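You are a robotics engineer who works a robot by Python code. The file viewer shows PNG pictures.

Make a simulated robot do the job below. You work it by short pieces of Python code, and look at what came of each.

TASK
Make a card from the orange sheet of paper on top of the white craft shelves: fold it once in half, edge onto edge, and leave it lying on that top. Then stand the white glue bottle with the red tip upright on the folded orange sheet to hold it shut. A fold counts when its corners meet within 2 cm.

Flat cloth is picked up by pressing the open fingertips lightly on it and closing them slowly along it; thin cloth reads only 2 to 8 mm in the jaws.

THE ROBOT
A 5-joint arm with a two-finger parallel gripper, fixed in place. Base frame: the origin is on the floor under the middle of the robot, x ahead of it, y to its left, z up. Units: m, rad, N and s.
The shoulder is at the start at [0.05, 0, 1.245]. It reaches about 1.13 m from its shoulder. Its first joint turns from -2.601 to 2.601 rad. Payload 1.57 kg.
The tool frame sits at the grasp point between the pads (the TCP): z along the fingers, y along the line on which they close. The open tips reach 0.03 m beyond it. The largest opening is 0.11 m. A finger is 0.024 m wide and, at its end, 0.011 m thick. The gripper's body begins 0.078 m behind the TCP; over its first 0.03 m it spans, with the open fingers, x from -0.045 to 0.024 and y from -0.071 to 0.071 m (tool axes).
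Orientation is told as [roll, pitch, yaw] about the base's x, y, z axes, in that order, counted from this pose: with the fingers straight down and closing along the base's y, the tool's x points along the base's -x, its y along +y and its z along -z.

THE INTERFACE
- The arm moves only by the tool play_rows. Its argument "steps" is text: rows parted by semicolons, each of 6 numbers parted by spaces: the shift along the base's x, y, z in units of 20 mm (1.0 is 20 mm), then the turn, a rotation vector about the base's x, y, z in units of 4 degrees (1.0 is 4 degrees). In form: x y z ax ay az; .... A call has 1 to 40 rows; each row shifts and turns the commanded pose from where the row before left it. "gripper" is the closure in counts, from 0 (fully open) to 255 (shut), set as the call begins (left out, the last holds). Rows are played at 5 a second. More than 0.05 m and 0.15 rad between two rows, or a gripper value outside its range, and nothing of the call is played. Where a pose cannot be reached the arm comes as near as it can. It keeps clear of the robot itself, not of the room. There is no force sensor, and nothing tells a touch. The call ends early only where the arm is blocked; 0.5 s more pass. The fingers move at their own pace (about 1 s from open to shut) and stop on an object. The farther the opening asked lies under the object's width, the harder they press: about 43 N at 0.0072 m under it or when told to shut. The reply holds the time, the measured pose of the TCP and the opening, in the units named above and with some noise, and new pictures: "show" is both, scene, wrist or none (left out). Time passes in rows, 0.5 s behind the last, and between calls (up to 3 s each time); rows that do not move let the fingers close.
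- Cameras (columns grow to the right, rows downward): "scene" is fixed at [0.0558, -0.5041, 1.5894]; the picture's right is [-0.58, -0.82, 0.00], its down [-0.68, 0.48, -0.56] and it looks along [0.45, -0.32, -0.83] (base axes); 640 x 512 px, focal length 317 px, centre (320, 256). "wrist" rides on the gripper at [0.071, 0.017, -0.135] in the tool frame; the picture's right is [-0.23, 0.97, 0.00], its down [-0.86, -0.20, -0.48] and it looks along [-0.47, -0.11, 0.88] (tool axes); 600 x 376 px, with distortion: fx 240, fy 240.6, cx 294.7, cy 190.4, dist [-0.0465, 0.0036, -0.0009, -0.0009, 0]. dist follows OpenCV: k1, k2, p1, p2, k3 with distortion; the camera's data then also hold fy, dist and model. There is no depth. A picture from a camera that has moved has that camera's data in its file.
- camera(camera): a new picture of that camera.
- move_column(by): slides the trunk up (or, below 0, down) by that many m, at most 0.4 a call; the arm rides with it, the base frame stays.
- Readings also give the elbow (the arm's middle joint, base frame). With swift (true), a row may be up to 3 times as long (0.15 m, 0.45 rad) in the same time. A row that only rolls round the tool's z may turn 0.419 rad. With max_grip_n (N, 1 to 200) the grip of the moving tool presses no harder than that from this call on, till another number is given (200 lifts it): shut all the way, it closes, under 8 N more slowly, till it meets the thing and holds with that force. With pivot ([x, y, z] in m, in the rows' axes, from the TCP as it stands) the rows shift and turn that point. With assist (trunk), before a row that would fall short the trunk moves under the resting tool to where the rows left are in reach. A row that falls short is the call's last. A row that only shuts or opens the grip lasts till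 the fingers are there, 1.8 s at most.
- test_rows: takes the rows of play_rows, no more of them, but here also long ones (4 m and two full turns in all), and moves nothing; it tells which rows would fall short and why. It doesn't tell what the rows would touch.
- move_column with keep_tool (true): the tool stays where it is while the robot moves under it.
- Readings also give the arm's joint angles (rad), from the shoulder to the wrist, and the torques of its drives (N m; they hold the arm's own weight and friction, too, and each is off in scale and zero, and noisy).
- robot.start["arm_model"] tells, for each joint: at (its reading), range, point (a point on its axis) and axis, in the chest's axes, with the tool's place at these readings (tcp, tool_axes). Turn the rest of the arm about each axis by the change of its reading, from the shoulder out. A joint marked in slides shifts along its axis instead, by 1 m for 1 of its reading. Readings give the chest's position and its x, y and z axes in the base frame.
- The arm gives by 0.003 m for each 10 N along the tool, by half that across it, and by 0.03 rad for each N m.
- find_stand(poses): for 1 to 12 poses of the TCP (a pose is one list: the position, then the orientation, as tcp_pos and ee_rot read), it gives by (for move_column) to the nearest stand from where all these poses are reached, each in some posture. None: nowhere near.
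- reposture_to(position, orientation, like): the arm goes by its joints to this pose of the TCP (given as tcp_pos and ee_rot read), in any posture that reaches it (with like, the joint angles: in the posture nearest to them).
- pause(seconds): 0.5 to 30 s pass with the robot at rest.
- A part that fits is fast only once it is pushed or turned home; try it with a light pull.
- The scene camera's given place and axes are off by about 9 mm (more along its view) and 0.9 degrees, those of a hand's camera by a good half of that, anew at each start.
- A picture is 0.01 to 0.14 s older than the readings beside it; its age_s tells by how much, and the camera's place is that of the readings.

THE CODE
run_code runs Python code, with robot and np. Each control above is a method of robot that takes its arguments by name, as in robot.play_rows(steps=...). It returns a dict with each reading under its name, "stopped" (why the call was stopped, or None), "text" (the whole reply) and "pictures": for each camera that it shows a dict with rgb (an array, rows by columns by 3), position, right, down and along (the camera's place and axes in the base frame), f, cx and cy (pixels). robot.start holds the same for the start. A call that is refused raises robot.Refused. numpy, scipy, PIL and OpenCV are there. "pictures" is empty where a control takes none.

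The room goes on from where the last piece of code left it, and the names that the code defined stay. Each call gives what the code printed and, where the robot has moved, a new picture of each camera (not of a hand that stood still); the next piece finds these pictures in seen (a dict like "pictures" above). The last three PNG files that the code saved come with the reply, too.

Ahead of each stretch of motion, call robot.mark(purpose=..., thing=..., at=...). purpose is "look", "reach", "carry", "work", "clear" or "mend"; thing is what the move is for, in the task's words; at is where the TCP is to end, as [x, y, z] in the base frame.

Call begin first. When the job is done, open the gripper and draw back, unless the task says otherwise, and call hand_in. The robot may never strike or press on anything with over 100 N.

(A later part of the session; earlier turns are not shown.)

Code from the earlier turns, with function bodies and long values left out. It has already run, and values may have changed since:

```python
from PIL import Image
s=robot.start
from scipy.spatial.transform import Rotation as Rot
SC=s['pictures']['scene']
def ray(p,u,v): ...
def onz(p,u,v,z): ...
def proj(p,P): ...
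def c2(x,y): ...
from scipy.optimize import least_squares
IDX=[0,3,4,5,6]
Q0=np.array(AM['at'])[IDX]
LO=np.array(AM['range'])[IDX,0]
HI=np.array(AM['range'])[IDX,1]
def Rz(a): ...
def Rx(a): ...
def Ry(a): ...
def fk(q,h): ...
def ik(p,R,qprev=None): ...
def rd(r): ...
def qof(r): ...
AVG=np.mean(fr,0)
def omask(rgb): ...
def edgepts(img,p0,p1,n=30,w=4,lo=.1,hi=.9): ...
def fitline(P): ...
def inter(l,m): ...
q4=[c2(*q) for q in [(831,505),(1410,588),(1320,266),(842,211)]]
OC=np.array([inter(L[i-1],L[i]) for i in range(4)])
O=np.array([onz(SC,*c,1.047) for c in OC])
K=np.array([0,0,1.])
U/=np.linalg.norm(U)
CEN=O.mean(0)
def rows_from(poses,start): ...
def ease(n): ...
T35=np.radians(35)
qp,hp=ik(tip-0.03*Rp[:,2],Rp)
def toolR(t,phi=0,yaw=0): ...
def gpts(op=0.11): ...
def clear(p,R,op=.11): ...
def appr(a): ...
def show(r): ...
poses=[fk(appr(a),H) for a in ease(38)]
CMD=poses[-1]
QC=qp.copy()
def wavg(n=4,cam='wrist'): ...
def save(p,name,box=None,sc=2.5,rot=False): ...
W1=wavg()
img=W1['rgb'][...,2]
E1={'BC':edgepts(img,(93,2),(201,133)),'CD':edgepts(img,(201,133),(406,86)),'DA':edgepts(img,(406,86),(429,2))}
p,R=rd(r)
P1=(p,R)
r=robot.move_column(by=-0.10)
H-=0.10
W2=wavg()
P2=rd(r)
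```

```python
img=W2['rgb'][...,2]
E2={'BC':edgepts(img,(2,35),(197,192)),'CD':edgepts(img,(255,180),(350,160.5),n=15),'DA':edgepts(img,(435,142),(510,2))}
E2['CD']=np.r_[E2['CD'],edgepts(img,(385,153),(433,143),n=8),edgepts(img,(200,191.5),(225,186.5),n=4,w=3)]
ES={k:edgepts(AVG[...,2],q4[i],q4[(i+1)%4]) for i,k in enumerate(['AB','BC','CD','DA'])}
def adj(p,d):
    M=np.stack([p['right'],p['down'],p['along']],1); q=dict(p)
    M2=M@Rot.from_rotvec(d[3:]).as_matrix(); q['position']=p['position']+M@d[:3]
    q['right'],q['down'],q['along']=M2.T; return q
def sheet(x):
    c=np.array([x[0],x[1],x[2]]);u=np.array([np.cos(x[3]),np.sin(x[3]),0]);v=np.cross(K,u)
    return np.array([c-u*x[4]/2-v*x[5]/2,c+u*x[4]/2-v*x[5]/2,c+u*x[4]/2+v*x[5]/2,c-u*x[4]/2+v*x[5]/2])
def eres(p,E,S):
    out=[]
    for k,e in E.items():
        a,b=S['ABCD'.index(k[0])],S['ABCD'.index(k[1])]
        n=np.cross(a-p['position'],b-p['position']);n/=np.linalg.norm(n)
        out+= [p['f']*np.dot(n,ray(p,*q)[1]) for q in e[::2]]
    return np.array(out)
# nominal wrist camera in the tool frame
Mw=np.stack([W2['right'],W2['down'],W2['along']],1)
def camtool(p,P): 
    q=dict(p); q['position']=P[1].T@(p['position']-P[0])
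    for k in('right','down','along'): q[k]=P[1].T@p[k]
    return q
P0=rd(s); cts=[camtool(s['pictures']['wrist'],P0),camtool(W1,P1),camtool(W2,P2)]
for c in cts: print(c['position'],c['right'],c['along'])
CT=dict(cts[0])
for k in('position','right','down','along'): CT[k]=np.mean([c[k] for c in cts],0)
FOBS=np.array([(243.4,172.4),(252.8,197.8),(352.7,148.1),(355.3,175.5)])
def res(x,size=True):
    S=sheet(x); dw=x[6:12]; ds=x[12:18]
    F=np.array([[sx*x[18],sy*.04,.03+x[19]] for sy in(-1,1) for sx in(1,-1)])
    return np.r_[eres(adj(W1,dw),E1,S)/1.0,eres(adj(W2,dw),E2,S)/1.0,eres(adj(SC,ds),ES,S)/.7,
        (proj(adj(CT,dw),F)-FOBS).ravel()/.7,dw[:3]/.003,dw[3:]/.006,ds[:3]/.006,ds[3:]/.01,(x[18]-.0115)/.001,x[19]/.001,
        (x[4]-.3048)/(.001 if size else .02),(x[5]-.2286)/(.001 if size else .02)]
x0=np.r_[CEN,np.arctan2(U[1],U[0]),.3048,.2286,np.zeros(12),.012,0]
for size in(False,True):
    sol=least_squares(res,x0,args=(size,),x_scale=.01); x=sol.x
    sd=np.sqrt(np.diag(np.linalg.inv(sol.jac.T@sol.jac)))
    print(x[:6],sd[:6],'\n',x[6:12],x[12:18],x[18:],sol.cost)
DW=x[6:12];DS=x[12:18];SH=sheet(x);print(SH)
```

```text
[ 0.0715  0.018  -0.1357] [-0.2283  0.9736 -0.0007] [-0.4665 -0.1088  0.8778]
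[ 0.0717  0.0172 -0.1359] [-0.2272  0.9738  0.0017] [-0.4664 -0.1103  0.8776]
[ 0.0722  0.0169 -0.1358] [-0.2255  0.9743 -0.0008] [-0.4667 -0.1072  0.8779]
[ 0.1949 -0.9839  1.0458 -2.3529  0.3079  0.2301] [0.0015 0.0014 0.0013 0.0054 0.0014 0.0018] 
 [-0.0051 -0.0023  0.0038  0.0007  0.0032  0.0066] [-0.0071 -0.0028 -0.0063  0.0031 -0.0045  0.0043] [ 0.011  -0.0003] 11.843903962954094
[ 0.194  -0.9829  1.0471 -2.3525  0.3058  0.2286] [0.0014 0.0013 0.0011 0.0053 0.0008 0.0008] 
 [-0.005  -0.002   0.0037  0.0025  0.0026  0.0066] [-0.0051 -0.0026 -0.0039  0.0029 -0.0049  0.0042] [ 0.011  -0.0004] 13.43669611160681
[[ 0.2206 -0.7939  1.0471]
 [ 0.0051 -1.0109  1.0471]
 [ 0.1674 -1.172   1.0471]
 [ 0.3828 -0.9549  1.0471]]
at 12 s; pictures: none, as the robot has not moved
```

```python
ZT=1.0465; CEN=np.array([.1945,-.9833,ZT]); a=-2.3527; U=np.array([np.cos(a),np.sin(a),0]); V=np.cross(K,U)
A0=CEN-U*.1524-V*.1143
def uv(P): P=np.atleast_2d(P)-A0; return np.stack([P@U,P@V,P[:,2]],1)
def W(u,v,h=0): return A0+u*U+v*V+h*K
def goq(q,n,g=None,**kw):
    global QC
    poses=[fk(QC+(q-QC)*a,H) for a in ease(n)]
    if g is not None: kw['gripper']=g
    r=robot.play_rows(steps=rows_from(poses,fk(QC,H)),**kw); QC=q.copy(); return r
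def col(by):
    global H
    r=robot.move_column(by=float(by)); H+=by; return r
def st(r):
    p,R=rd(r); t=p+.03*R[:,2]
    print('t',r['clock'],'tip uvh',uv(t)[0],'rot',r['ee_rot'],'op',r['opening'],'tq',np.array(r['joint torques'])[IDX],'dq',qof(r)-QC,'H',round(H,4),r['chest position'][2],r['stopped'])
Rp=toolR(T35); tip=CEN+.018*V+.0063*K
qp,hp=ik(tip-.03*Rp[:,2],Rp); print(qp,hp)
robot.mark(purpose='reach',thing='orange sheet of paper',at=[float(x) for x in tip-0.03*Rp[:,2]])
r=goq(qp,3); st(r)
r=col(hp+.003-H); st(r)
W3=wavg(); save(W3,'a.png'); P3=rd(r)
```

```text
[ 1.5162  0.3692  0.4387 -1.131  -0.8339] 1.2723327478694497
t 13.2 tip uvh [0.1527 0.1337 0.0679] rot [-0.003, -0.609, -0.776] op 0.0801 tq [-0.38 -0.3   0.46  0.54  0.03] dq [-0.0012  0.0008 -0.0027 -0.002  -0.0041] H 1.3347 1.335 None
t 14.4 tip uvh [0.1523 0.1298 0.0111] rot [0.001, -0.617, -0.78] op 0.0801 tq [ 0.08  0.75 -0.7  -0.62 -0.04] dq [ 0.0018 -0.0012  0.0063  0.002  -0.0061] H 1.2753 1.2757 None
at 14 s; pictures: scene, wrist, a.png
```

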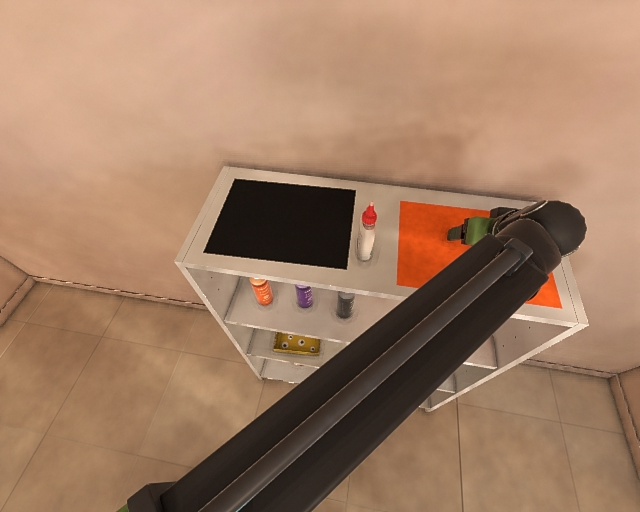

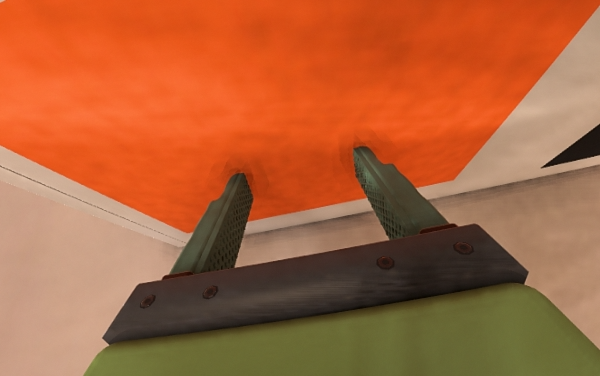

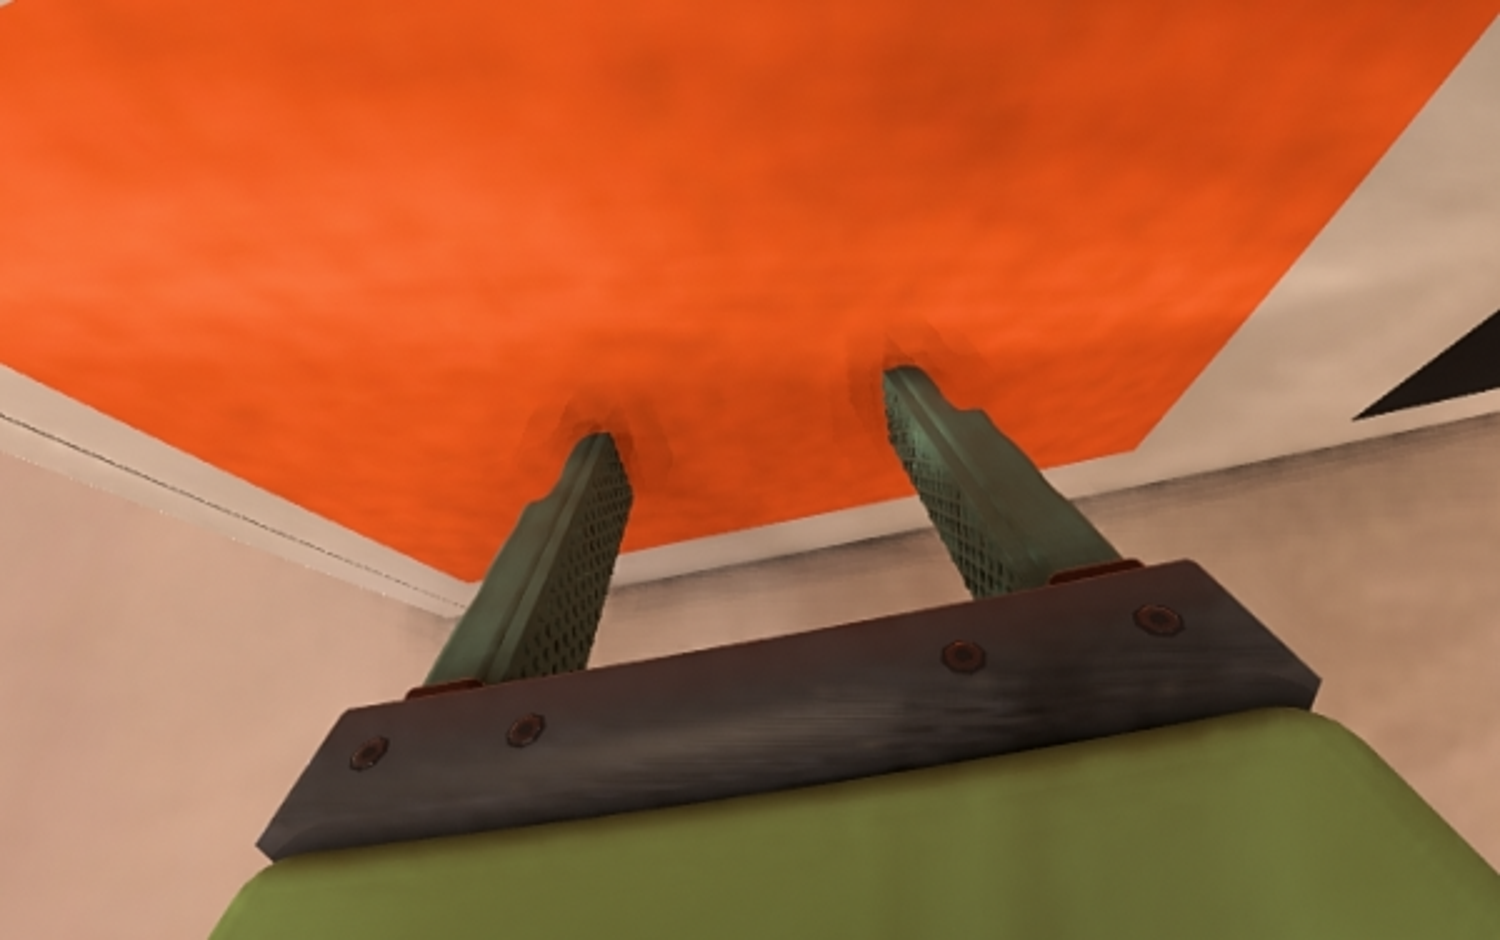

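```python
for i in range(3):
    r=robot.camera(camera='wrist')
    try: st(r)
    except Exception as e: print(r['text']); break
W3=wavg(); img=W3['rgb'][...,2]
E3={'BC':edgepts(img,(2,146),(187,232)),'CD':np.r_[edgepts(img,(252,219.5),(362,198.5),n=15),edgepts(img,(420,187),(452,180),n=6)],'DA':edgepts(img,(455,179),(598,7))}
w=adj(W3,DW)
for z in(1.0465,1.05):
    for k,e in E3.items():
        P=uv(np.array([onz(w,*p,z) for p in e])); print(z,k,P[0],P[len(P)//2],P[-1])
    print(uv(np.array([onz(w,*p,z) for p in FOBS[[0,2]]])))
save(W3,'a.png',(200,110,420,240),7)
```

```text
taken
1.0465 BC [0.3085 0.0598 0.    ] [0.3078 0.1113 0.    ] [0.3071 0.1969 0.    ]
1.0465 CD [0.2105 0.232  0.    ] [0.1369 0.2324 0.    ] [0.0002 0.2331 0.    ]
1.0465 DA [-0.0047  0.1955  0.    ] [-0.0053  0.1096  0.    ] [-0.0056  0.0668  0.    ]
[[0.1949 0.1311 0.    ]
 [0.1097 0.1311 0.    ]]
1.05 BC [0.3026 0.057  0.0035] [0.302  0.1067 0.0035] [0.3013 0.1894 0.0035]
1.05 CD [0.208  0.2233 0.0035] [0.137  0.2237 0.0035] [0.005  0.2243 0.0035]
1.05 DA [0.0003 0.188  0.0035] [-0.0003  0.1051  0.0035] [-0.0006  0.0637  0.0035]
[[0.193  0.1258 0.0035]
 [0.1107 0.1258 0.0035]]
at 14 s; pictures: a.png
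```

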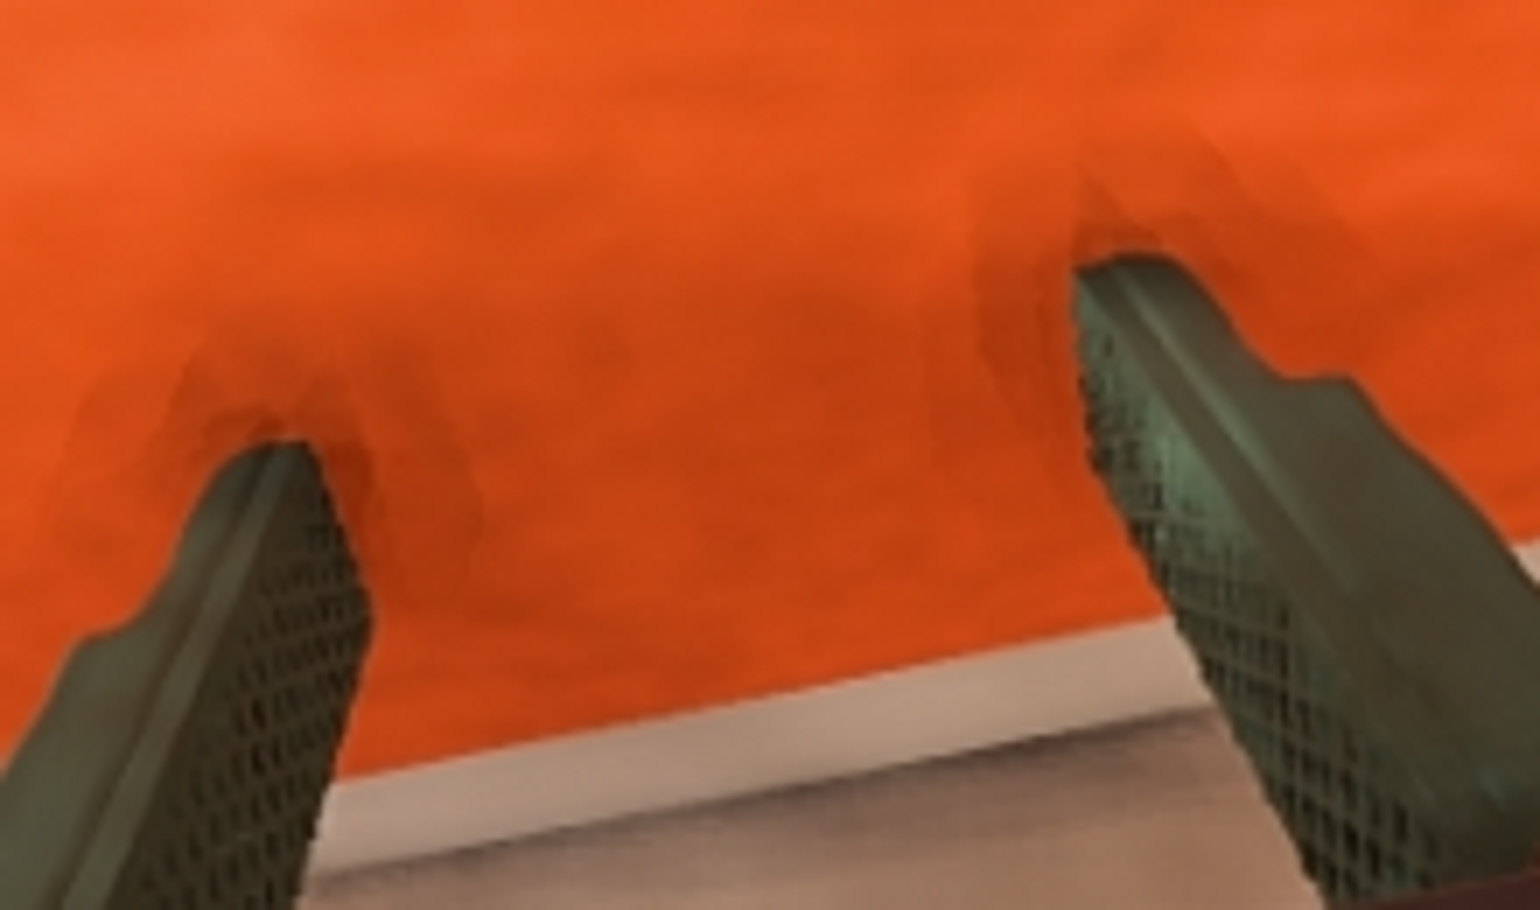

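```python
robot.mark(purpose='work',thing='orange sheet of paper: pinch up the fold line',at=[float(x) for x in tip-0.03*Rp[:,2]])
Z='0 0 0 0 0 0'
r=robot.play_rows(steps=';'.join([Z]*3),gripper=116,max_grip_n=7); st(r)
w=wavg(2); save(w,'a.png',rot=True)
sc=wavg(2,'scene'); save(sc,'b.png',(335,170,605,340),5)
```

```text
t 17.1 tip uvh [0.1521 0.1299 0.0112] rot [-0.003, -0.619, -0.783] op 0.0602 tq [ 0.15 -1.52 -0.79 -0.97 -0.04] dq [ 0.0008 -0.0012  0.0043  0.005  -0.0001] H 1.2753 1.2757 None
at 17 s; pictures: scene, wrist, a.png, b.png
```

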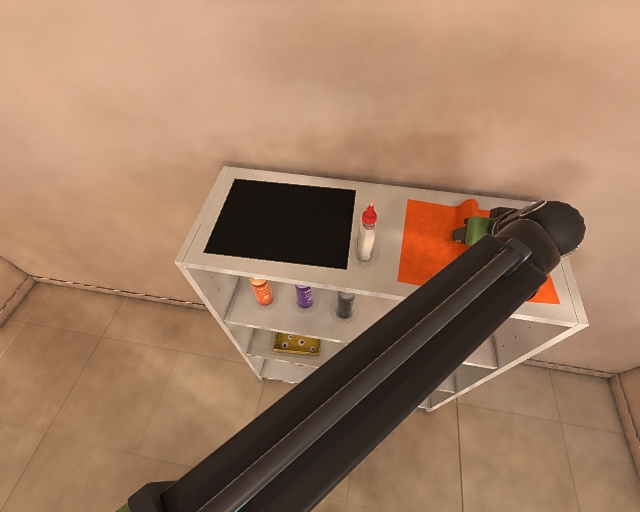

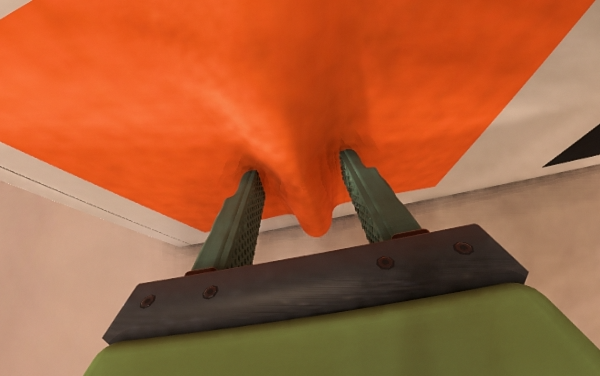

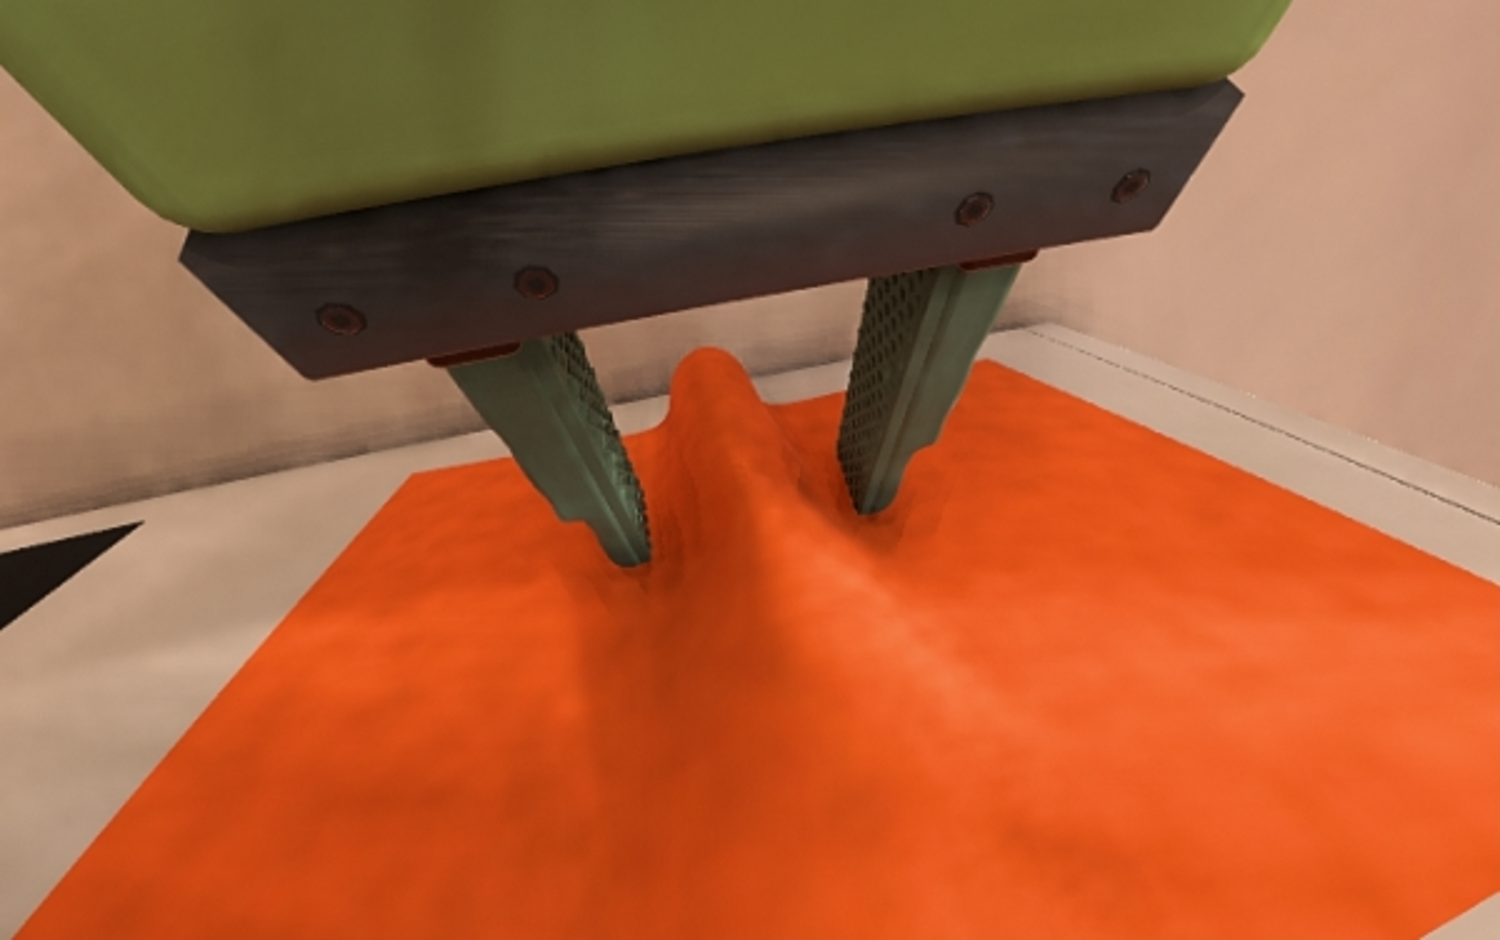

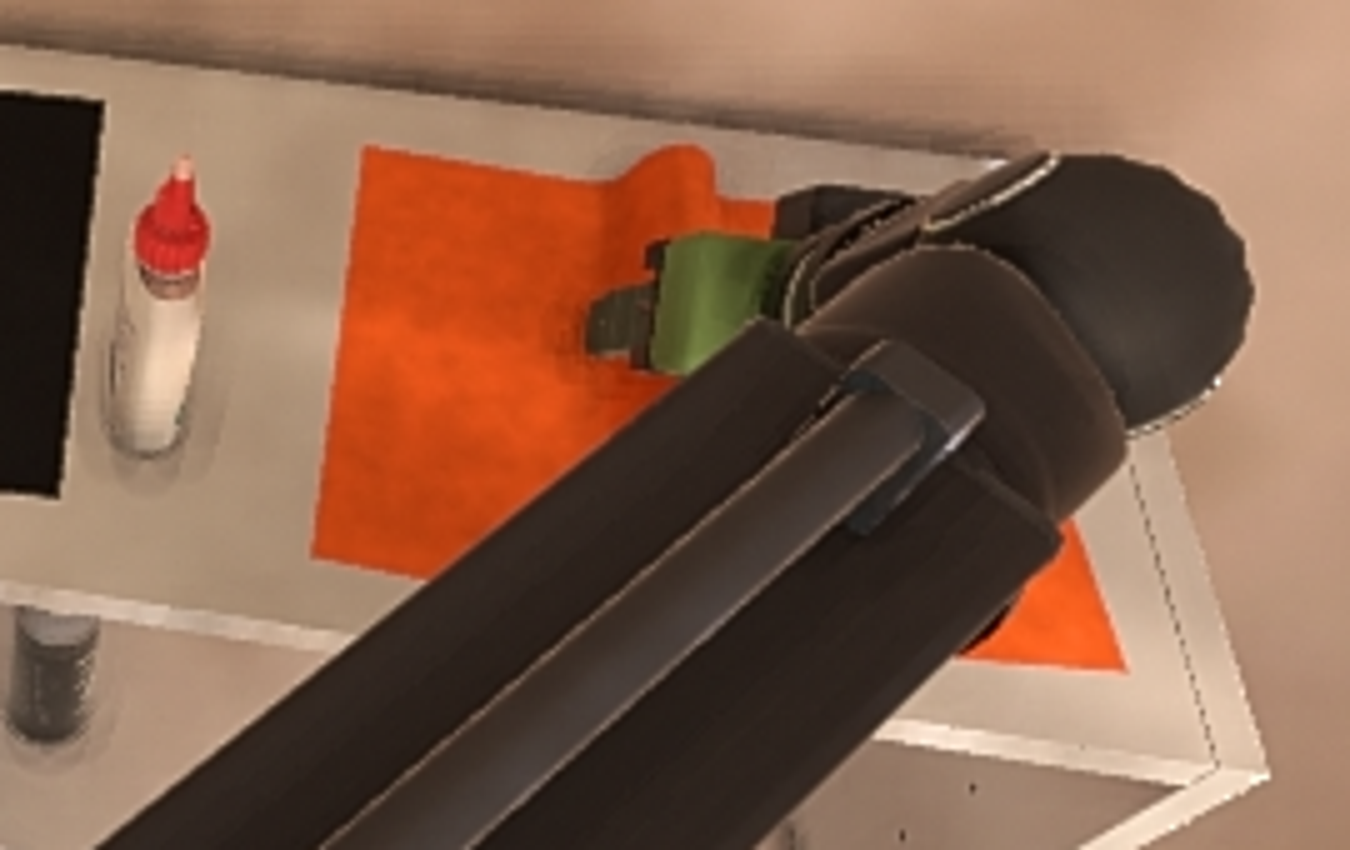

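```python
ZS=1.049
wa=adj(w,DW); sca=adj(sc,DS)
def rp(x,y): return (600-x/2.5-.5,376-y/2.5-.5)
print('C,D wrist',uv(np.array([onz(wa,*rp(*q),ZS) for q in[(987,360),(413,474),(1500,582),(14,940)]])))
def sp(x,y): return (335+x/5-.5,170+y/5-.5)
print('A,B,D scene',uv(np.array([onz(sca,*sp(*q),1.0471) for q in[(312,556),(1127,672),(364,146)]])))
print('before',uv(np.array([onz(sca,*q,1.0471) for q in OC])))
```

```text
C,D wrist [[0.2859 0.2333 0.0025]
 [0.0182 0.2356 0.0025]
 [0.3034 0.0464 0.0025]
 [0.0044 0.0537 0.0025]]
A,B,D scene [[-0.0003  0.0067  0.0006]
 [ 0.3031  0.0064  0.0006]
 [ 0.0164  0.2347  0.0006]]
before [[-0.0004 -0.0009  0.0006]
 [ 0.3052 -0.0004  0.0006]
 [ 0.3054  0.2287  0.0006]
 [-0.0002  0.2272  0.0006]]
at 17 s; pictures: none, as the robot has not moved
```

```python
r=robot.play_rows(steps=';'.join([Z]*4),gripper=190,max_grip_n=7); st(r)
w=wavg(2); save(w,'a.png',rot=True)
sc=wavg(2,'scene'); save(sc,'b.png',(335,170,605,340),5)
```

```text
t 20.5 tip uvh [0.1523 0.13   0.0111] rot [-0.004, -0.616, -0.782] op 0.0278 tq [-0.29  1.23 -0.76 -0.56 -0.02] dq [ 0.0008 -0.0012  0.0013  0.005   0.0009] H 1.2753 1.2757 None
at 21 s; pictures: scene, wrist, a.png, b.png
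```

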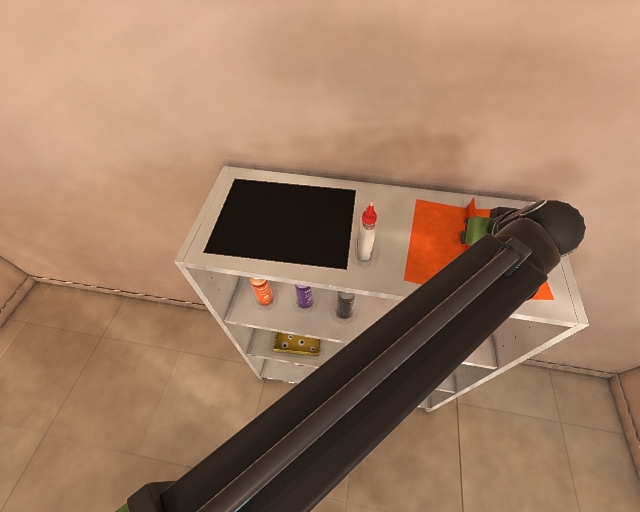

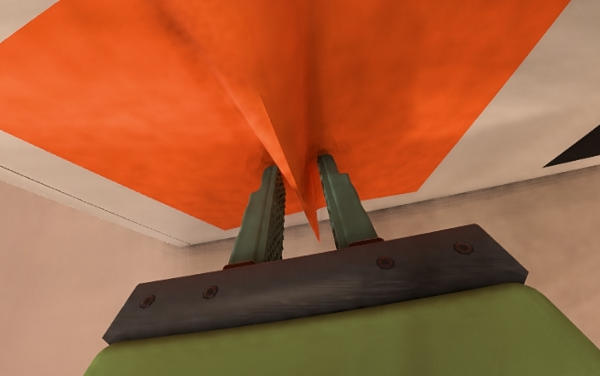

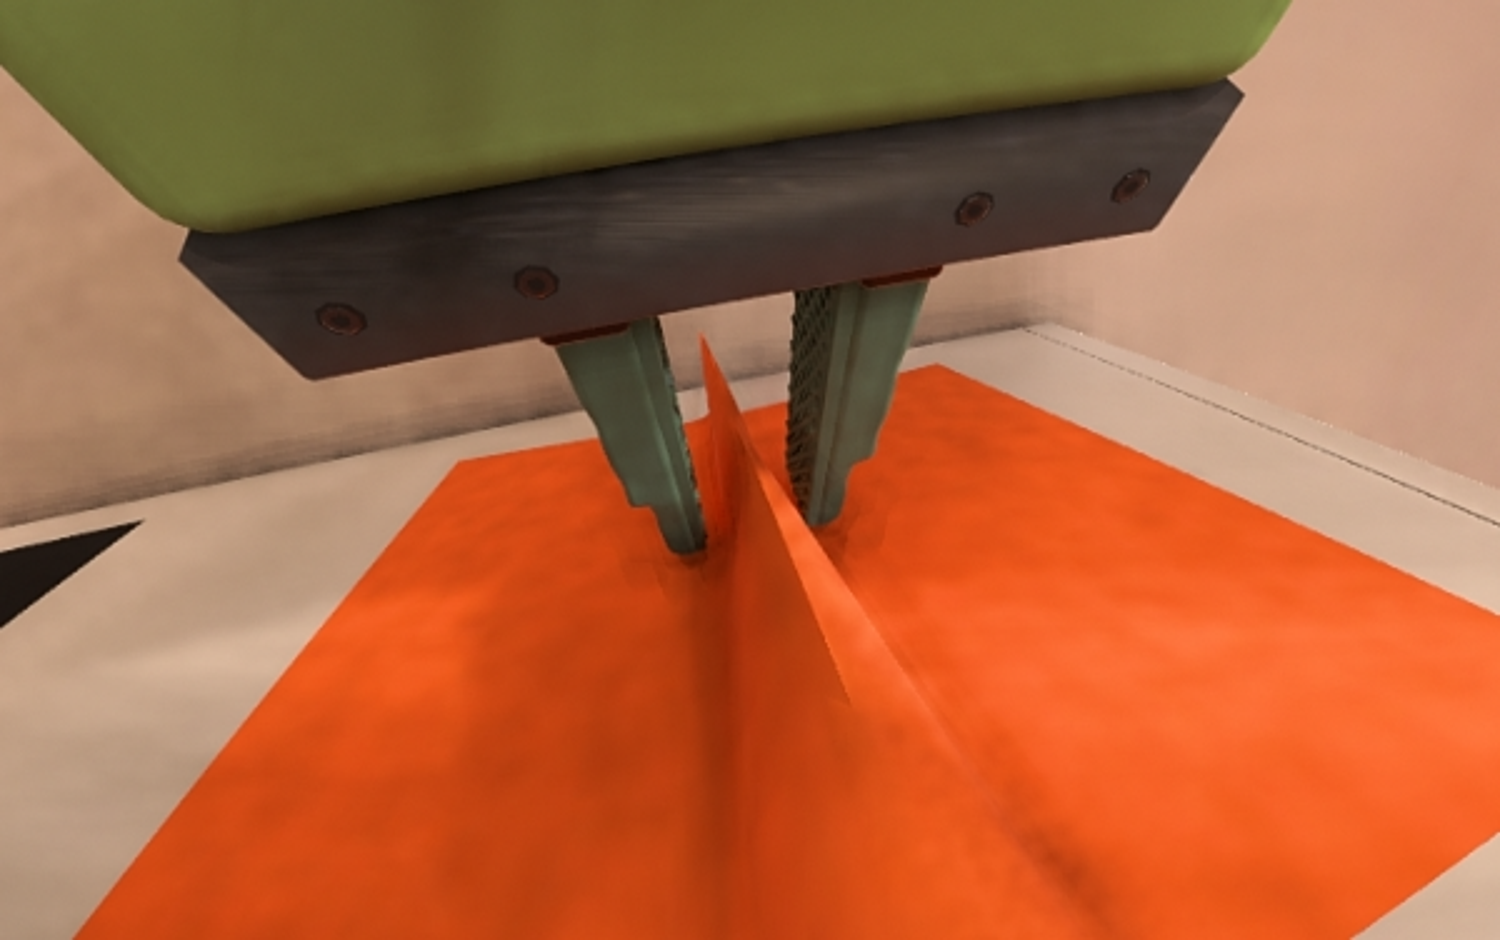

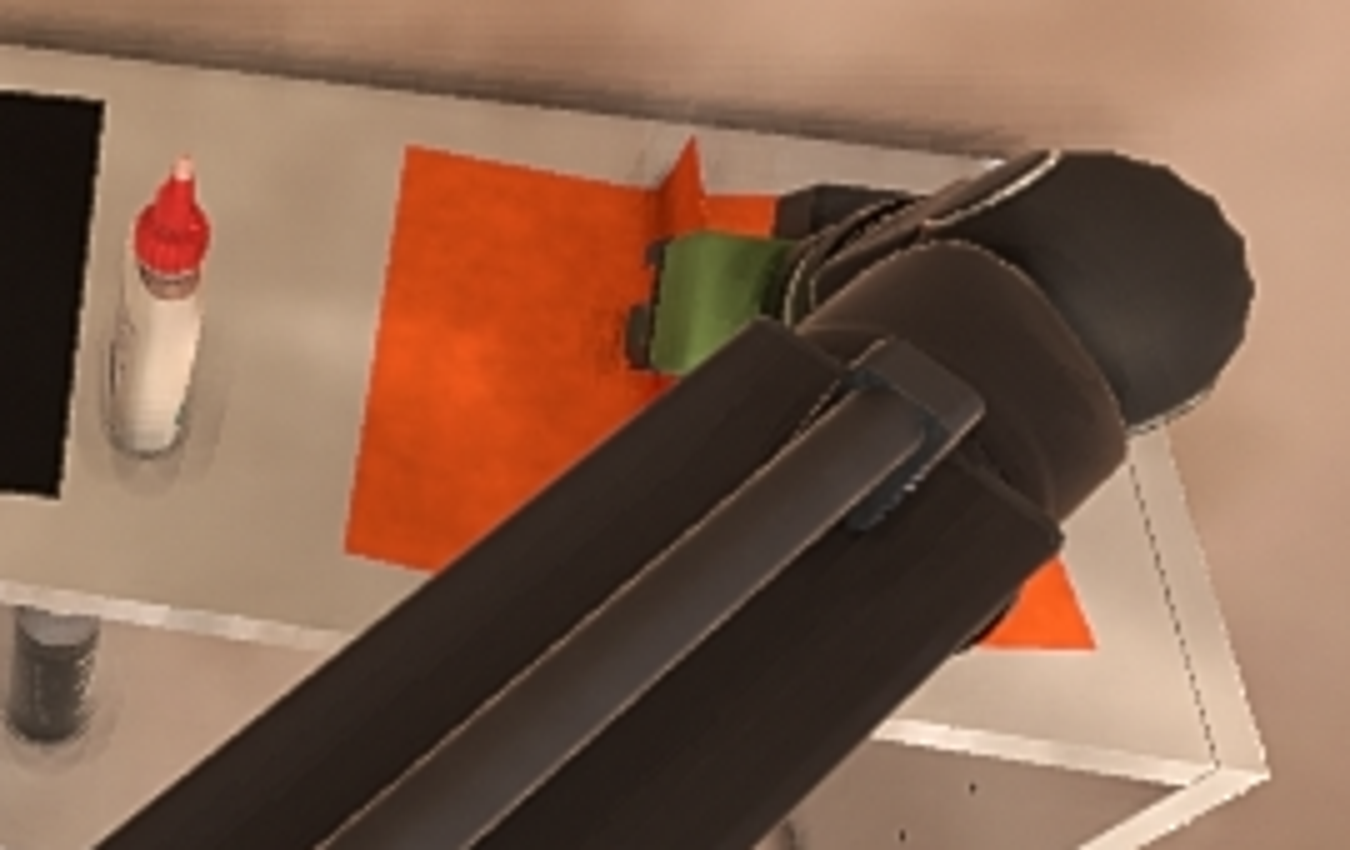

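```python
wa=adj(w,DW); sca=adj(sc,DS)
print('C,D wrist',uv(np.array([onz(wa,*rp(*q),ZS) for q in[(938,364),(458,462),(1500,615),(73,940)]])))
print('A,B,D scene',uv(np.array([onz(sca,*sp(*q),1.0471) for q in[(345,551),(1096,649),(407,145)]])))
def tri(obs):
    Aa=np.zeros((3,3));b=np.zeros(3)
    for p,q in obs:
        o,d=ray(p,*q);M=np.eye(3)-np.outer(d,d);Aa+=M;b+=M@o
    X=np.linalg.solve(Aa,b); return X,[np.linalg.norm(proj(p,X)[0]-q).round(1) for p,q in obs]
X,e=tri([(wa,rp(700,331)),(sca,sp(694,135))]); print('far crease end',uv(X),e)
r=robot.play_rows(steps=';'.join([Z]*4),gripper=255,max_grip_n=7); st(r)
r=robot.play_rows(steps=Z,gripper=255,max_grip_n=30); st(r)
w=wavg(2); save(w,'a.png',rot=True)
sc=wavg(2,'scene'); save(sc,'b.png',(335,170,605,340),5)
```

```text
C,D wrist [[0.2643 0.2405 0.0025]
 [0.0376 0.2381 0.0025]
 [0.2928 0.0397 0.0025]
 [0.0173 0.0514 0.0025]]
A,B,D scene [[0.0125 0.0111 0.0006]
 [0.294  0.0146 0.0006]
 [0.0364 0.2386 0.0006]]
far crease end [[0.1518 0.223  0.0424]] [np.float64(1.4), np.float64(0.7)]
t 23.1 tip uvh [0.152  0.1299 0.0111] rot [0.001, -0.615, -0.784] op 0.0018 tq [-0.01  1.87 -0.72 -0.37  0.  ] dq [ 0.0008 -0.0012  0.0043  0.002  -0.0021] H 1.2753 1.2757 None
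t 23.7 tip uvh [0.152  0.1299 0.0111] rot [-0.003, -0.618, -0.78] op 0.0018 tq [ 0.71  0.1  -0.94 -0.5   0.03] dq [ 0.0008 -0.0012  0.0043  0.004  -0.0041] H 1.2753 1.2757 None
at 24 s; pictures: scene, wrist, a.png, b.png
```

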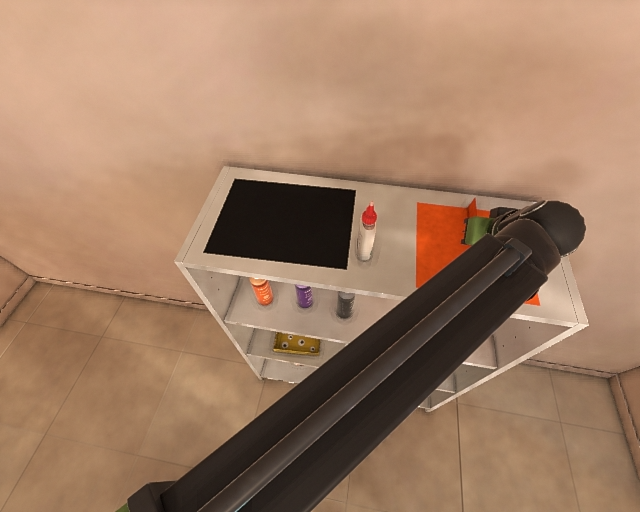

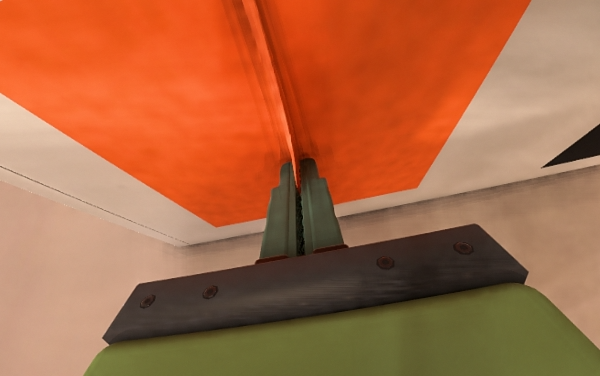

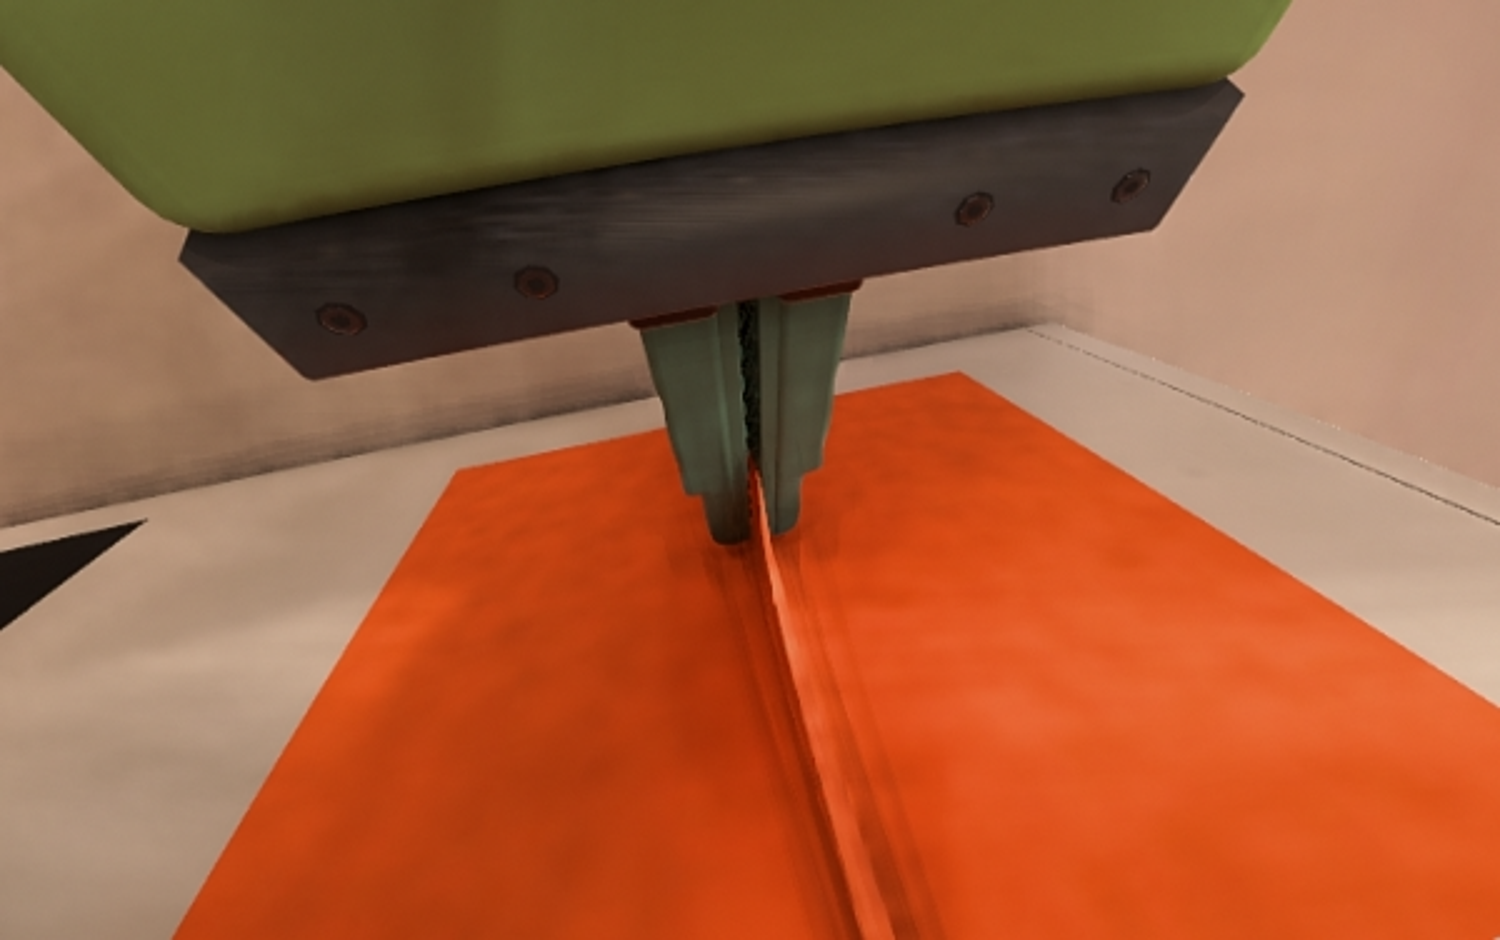

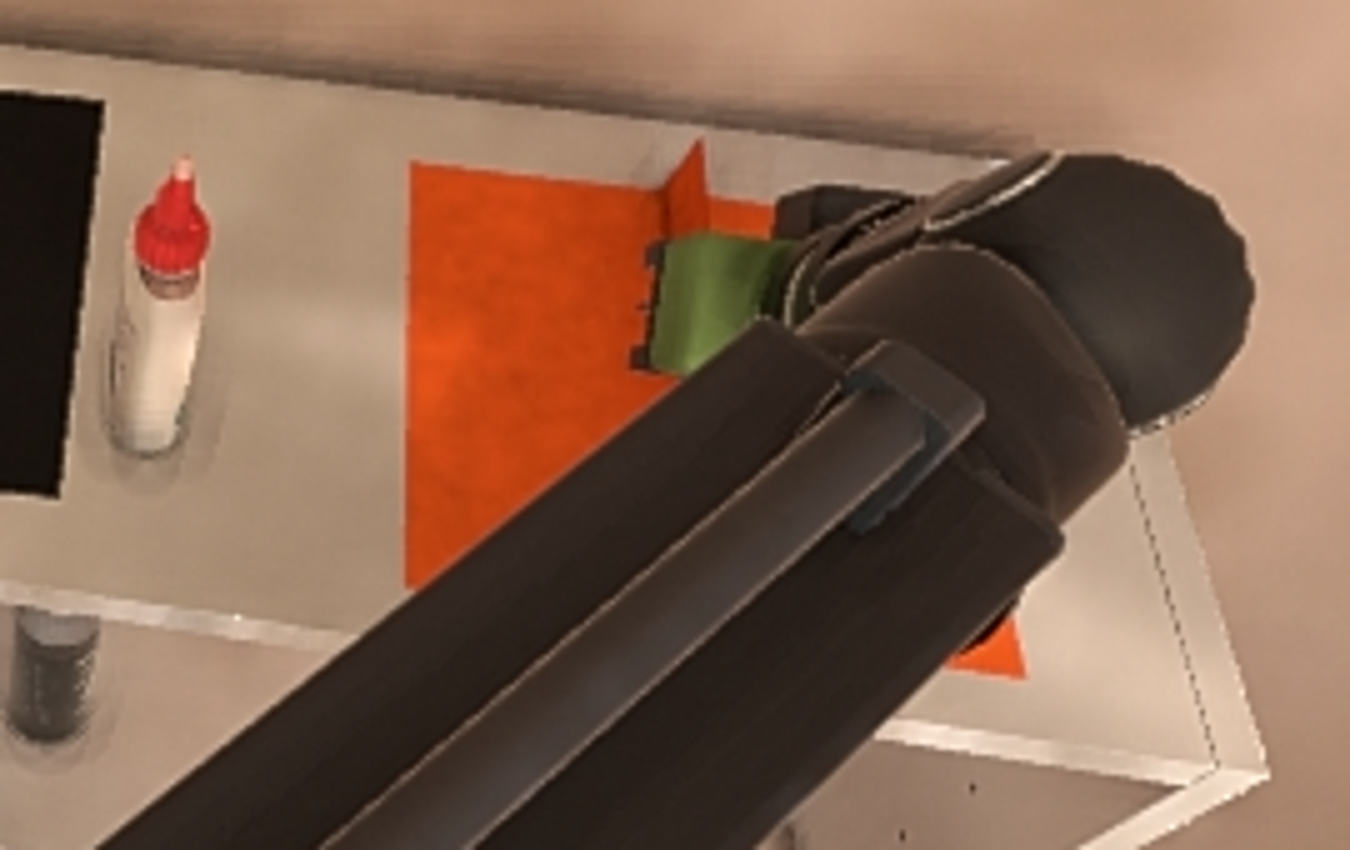

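```python
p,R=fk(QC,H)
robot.mark(purpose='work',thing='orange sheet of paper: fold it in half',at=[float(x) for x in p+[0,0,.14]])
r=col(.14); st(r)
w=wavg(2); save(w,'a.png',rot=True)
sc=wavg(2,'scene'); save(sc,'b.png',(335,140,605,340),5)
```

```text
t 25.9 tip uvh [0.153  0.1324 0.1481] rot [-0.005, -0.606, -0.781] op 0.0018 tq [-0.39  0.18  0.55  0.57  0.01] dq [-0.0012  0.0008 -0.0037 -0.     -0.0001] H 1.4153 1.4146 None
at 26 s; pictures: scene, wrist, a.png, b.png
```

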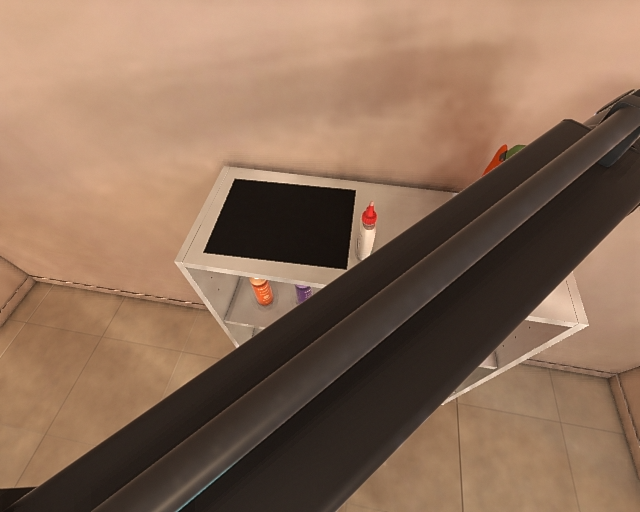

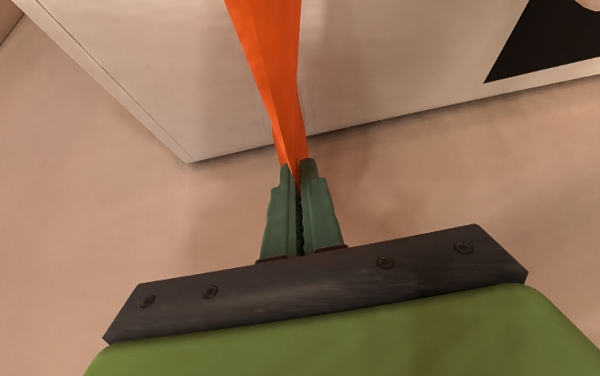

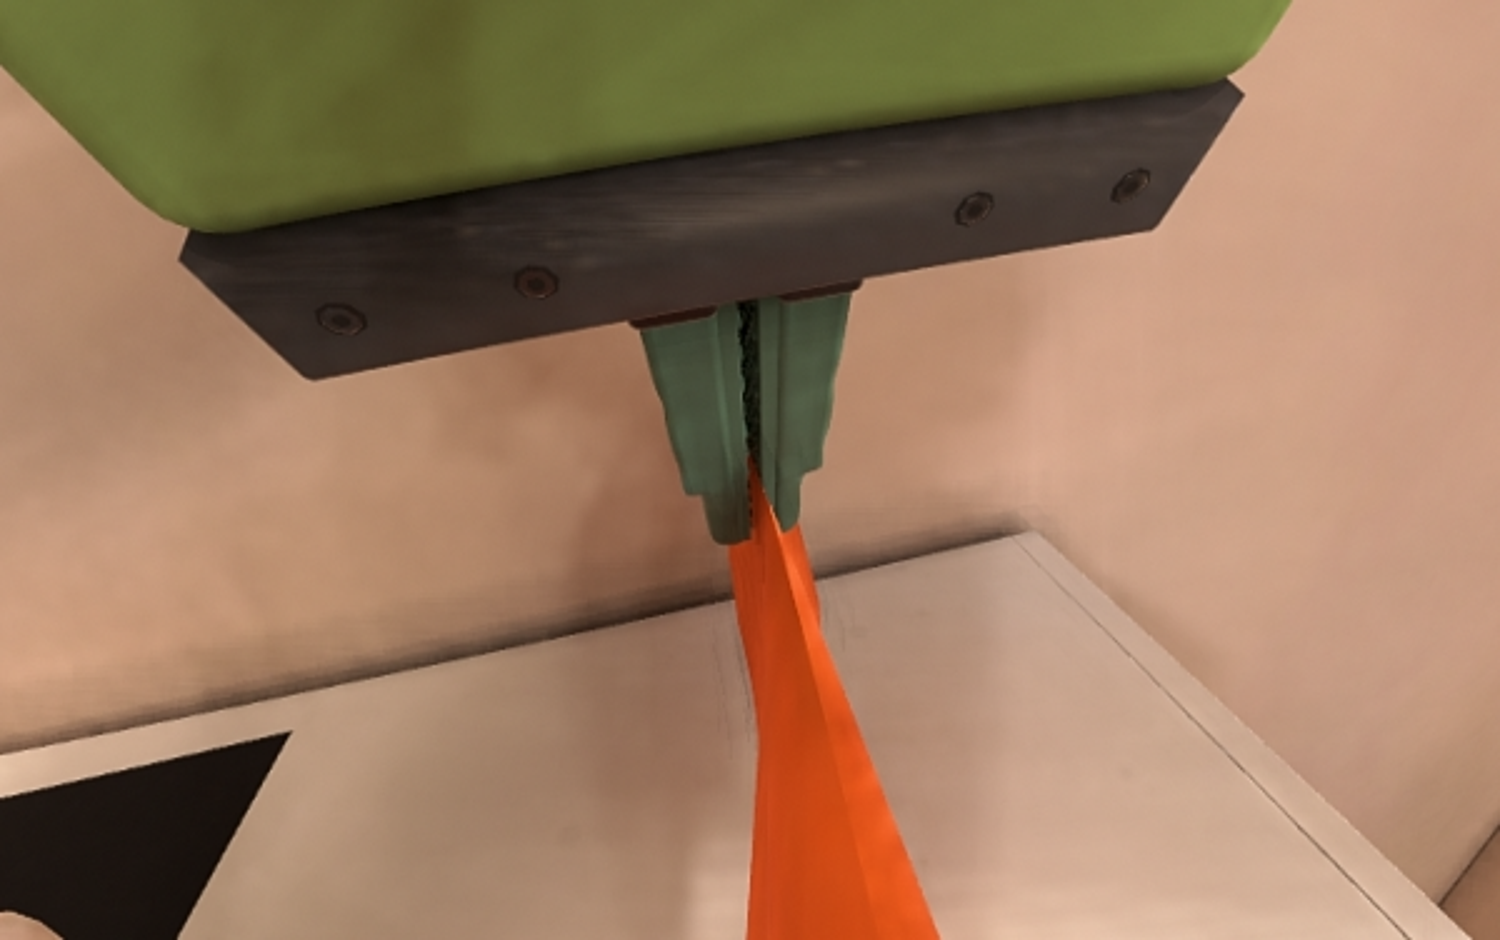

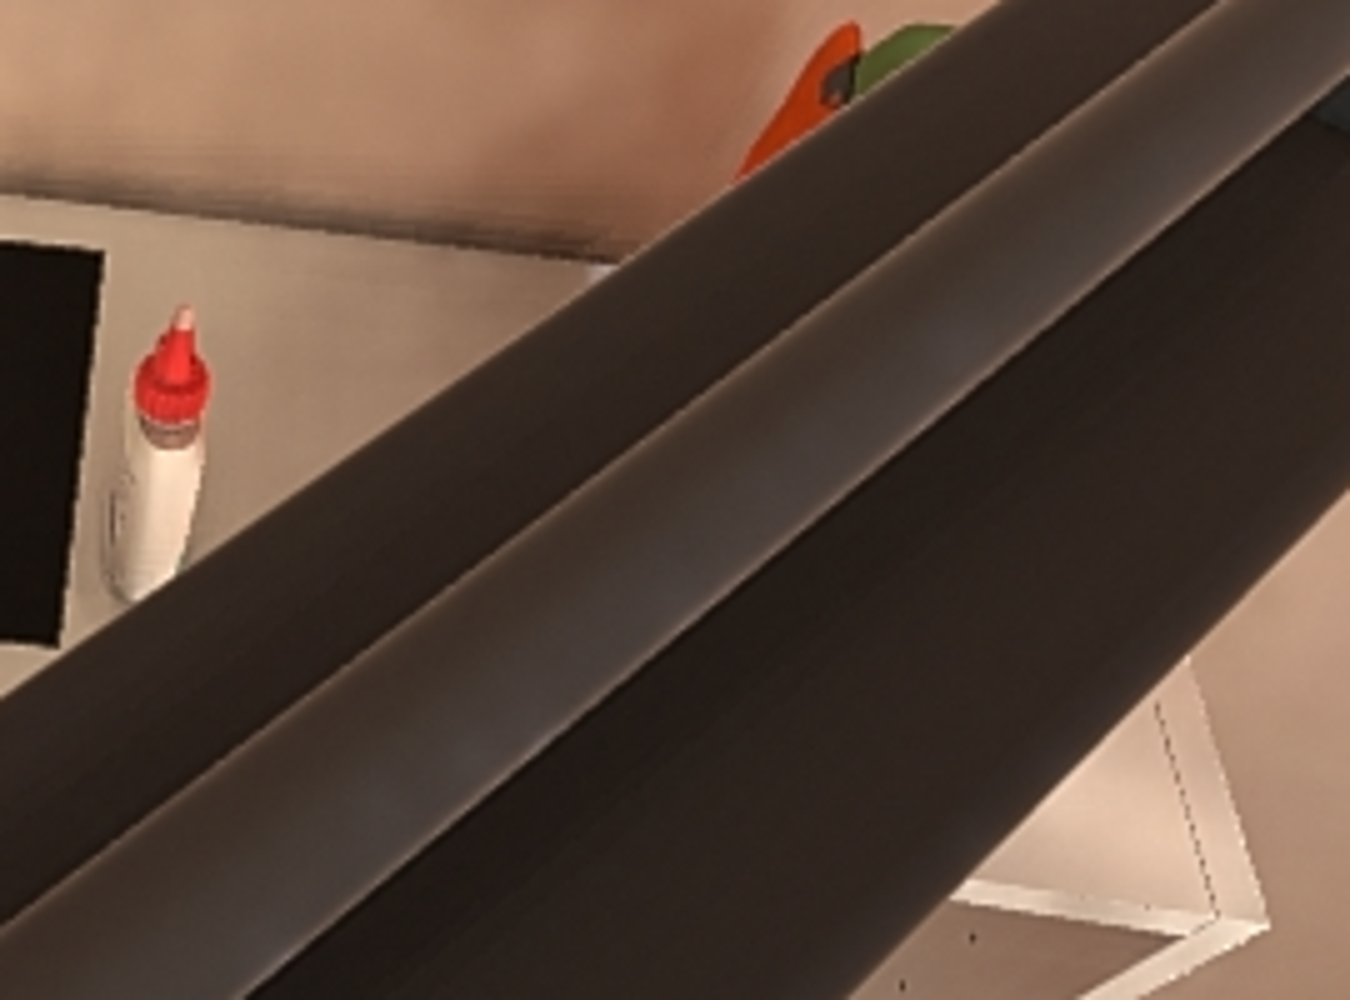

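```python
GL=np.array([.3125,-.787,ZT]); print(uv(GL), uv(np.array([onz(adj(SC,DS),*c2(*q),ZT) for q in [(50,425),(1502,648),(1371,226),(222,92)]])), uv(onz(adj(SC,DS),364.5,253.6,ZT)))
def qtip(u,v,t,phi,yaw=0):
    R=toolR(np.radians(t),np.radians(phi),np.radians(yaw)); return ik(W(u,v)-.03*R[:,2],R)[0]
def tipof(q,h):
    p,R=fk(q,h); return uv(p+.03*R[:,2])[0]
def goqs(qs,g=None,test=False,**kw):
    global QC
    qs=np.array(qs); assert (qs>LO+.002).all() and (qs<HI-.002).all(),(qs.min(0),qs.max(0))
    stp=rows_from([fk(q,H) for q in qs],fk(QC,H))
    if test: return robot.test_rows(steps=stp)['text']
    if g is not None: kw['gripper']=g
    r=robot.play_rows(steps=stp,**kw); QC=qs[-1].copy(); return r
VT=.1323; HW=ZT+.0025+.020+.2195*np.cos(np.radians(35))
print(HW,HW-H)
up=[qtip(.1524+(.275-.1524)*a,VT,35,70*a) for a in ease(20)]
print(goqs(up,test=True)); print(np.array([clear(*fk(q,H),.002) for q in up]).min(0))
for a in np.linspace(0,1,6):
    q=qtip(.275-.135*a,VT,35,70-35*a); print(q,tipof(q,HW),np.array(clear(*fk(q,HW),.002)))
```

```text
[[-0.07    0.0597  0.    ]] [[-0.4566 -0.0213  0.    ]
 [ 0.3444 -0.028   0.    ]
 [ 0.3467  0.2719  0.    ]
 [-0.4549  0.2766  0.    ]] [[-0.0692  0.0614  0.    ]]
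1.2488038737214335 -0.1665288741480162
every row is in reach
[0.1514 0.1251 0.1421]
[ 1.4418  0.3154 -0.7414 -0.3897 -0.5847] [0.275  0.1323 0.1272] [0.1024 0.1251 0.0861]
[ 1.4262  0.3055 -0.5713 -0.4579 -0.6646] [0.248  0.1323 0.1026] [0.0925 0.1252 0.0733]
[ 1.4131  0.2975 -0.4295 -0.528  -0.7141] [0.221  0.1323 0.0795] [0.0836 0.1253 0.0625]
[ 1.4024  0.2913 -0.3054 -0.5986 -0.7437] [0.194  0.1323 0.0583] [0.0764 0.1254 0.0447]
[ 1.3941  0.2865 -0.1929 -0.6691 -0.7595] [0.167  0.1323 0.0392] [0.0588 0.1255 0.026 ]
[ 1.388   0.2831 -0.0883 -0.7391 -0.7653] [0.14   0.1323 0.0225] [0.0407 0.1255 0.01  ]
at 26 s; pictures: scene, wrist
```

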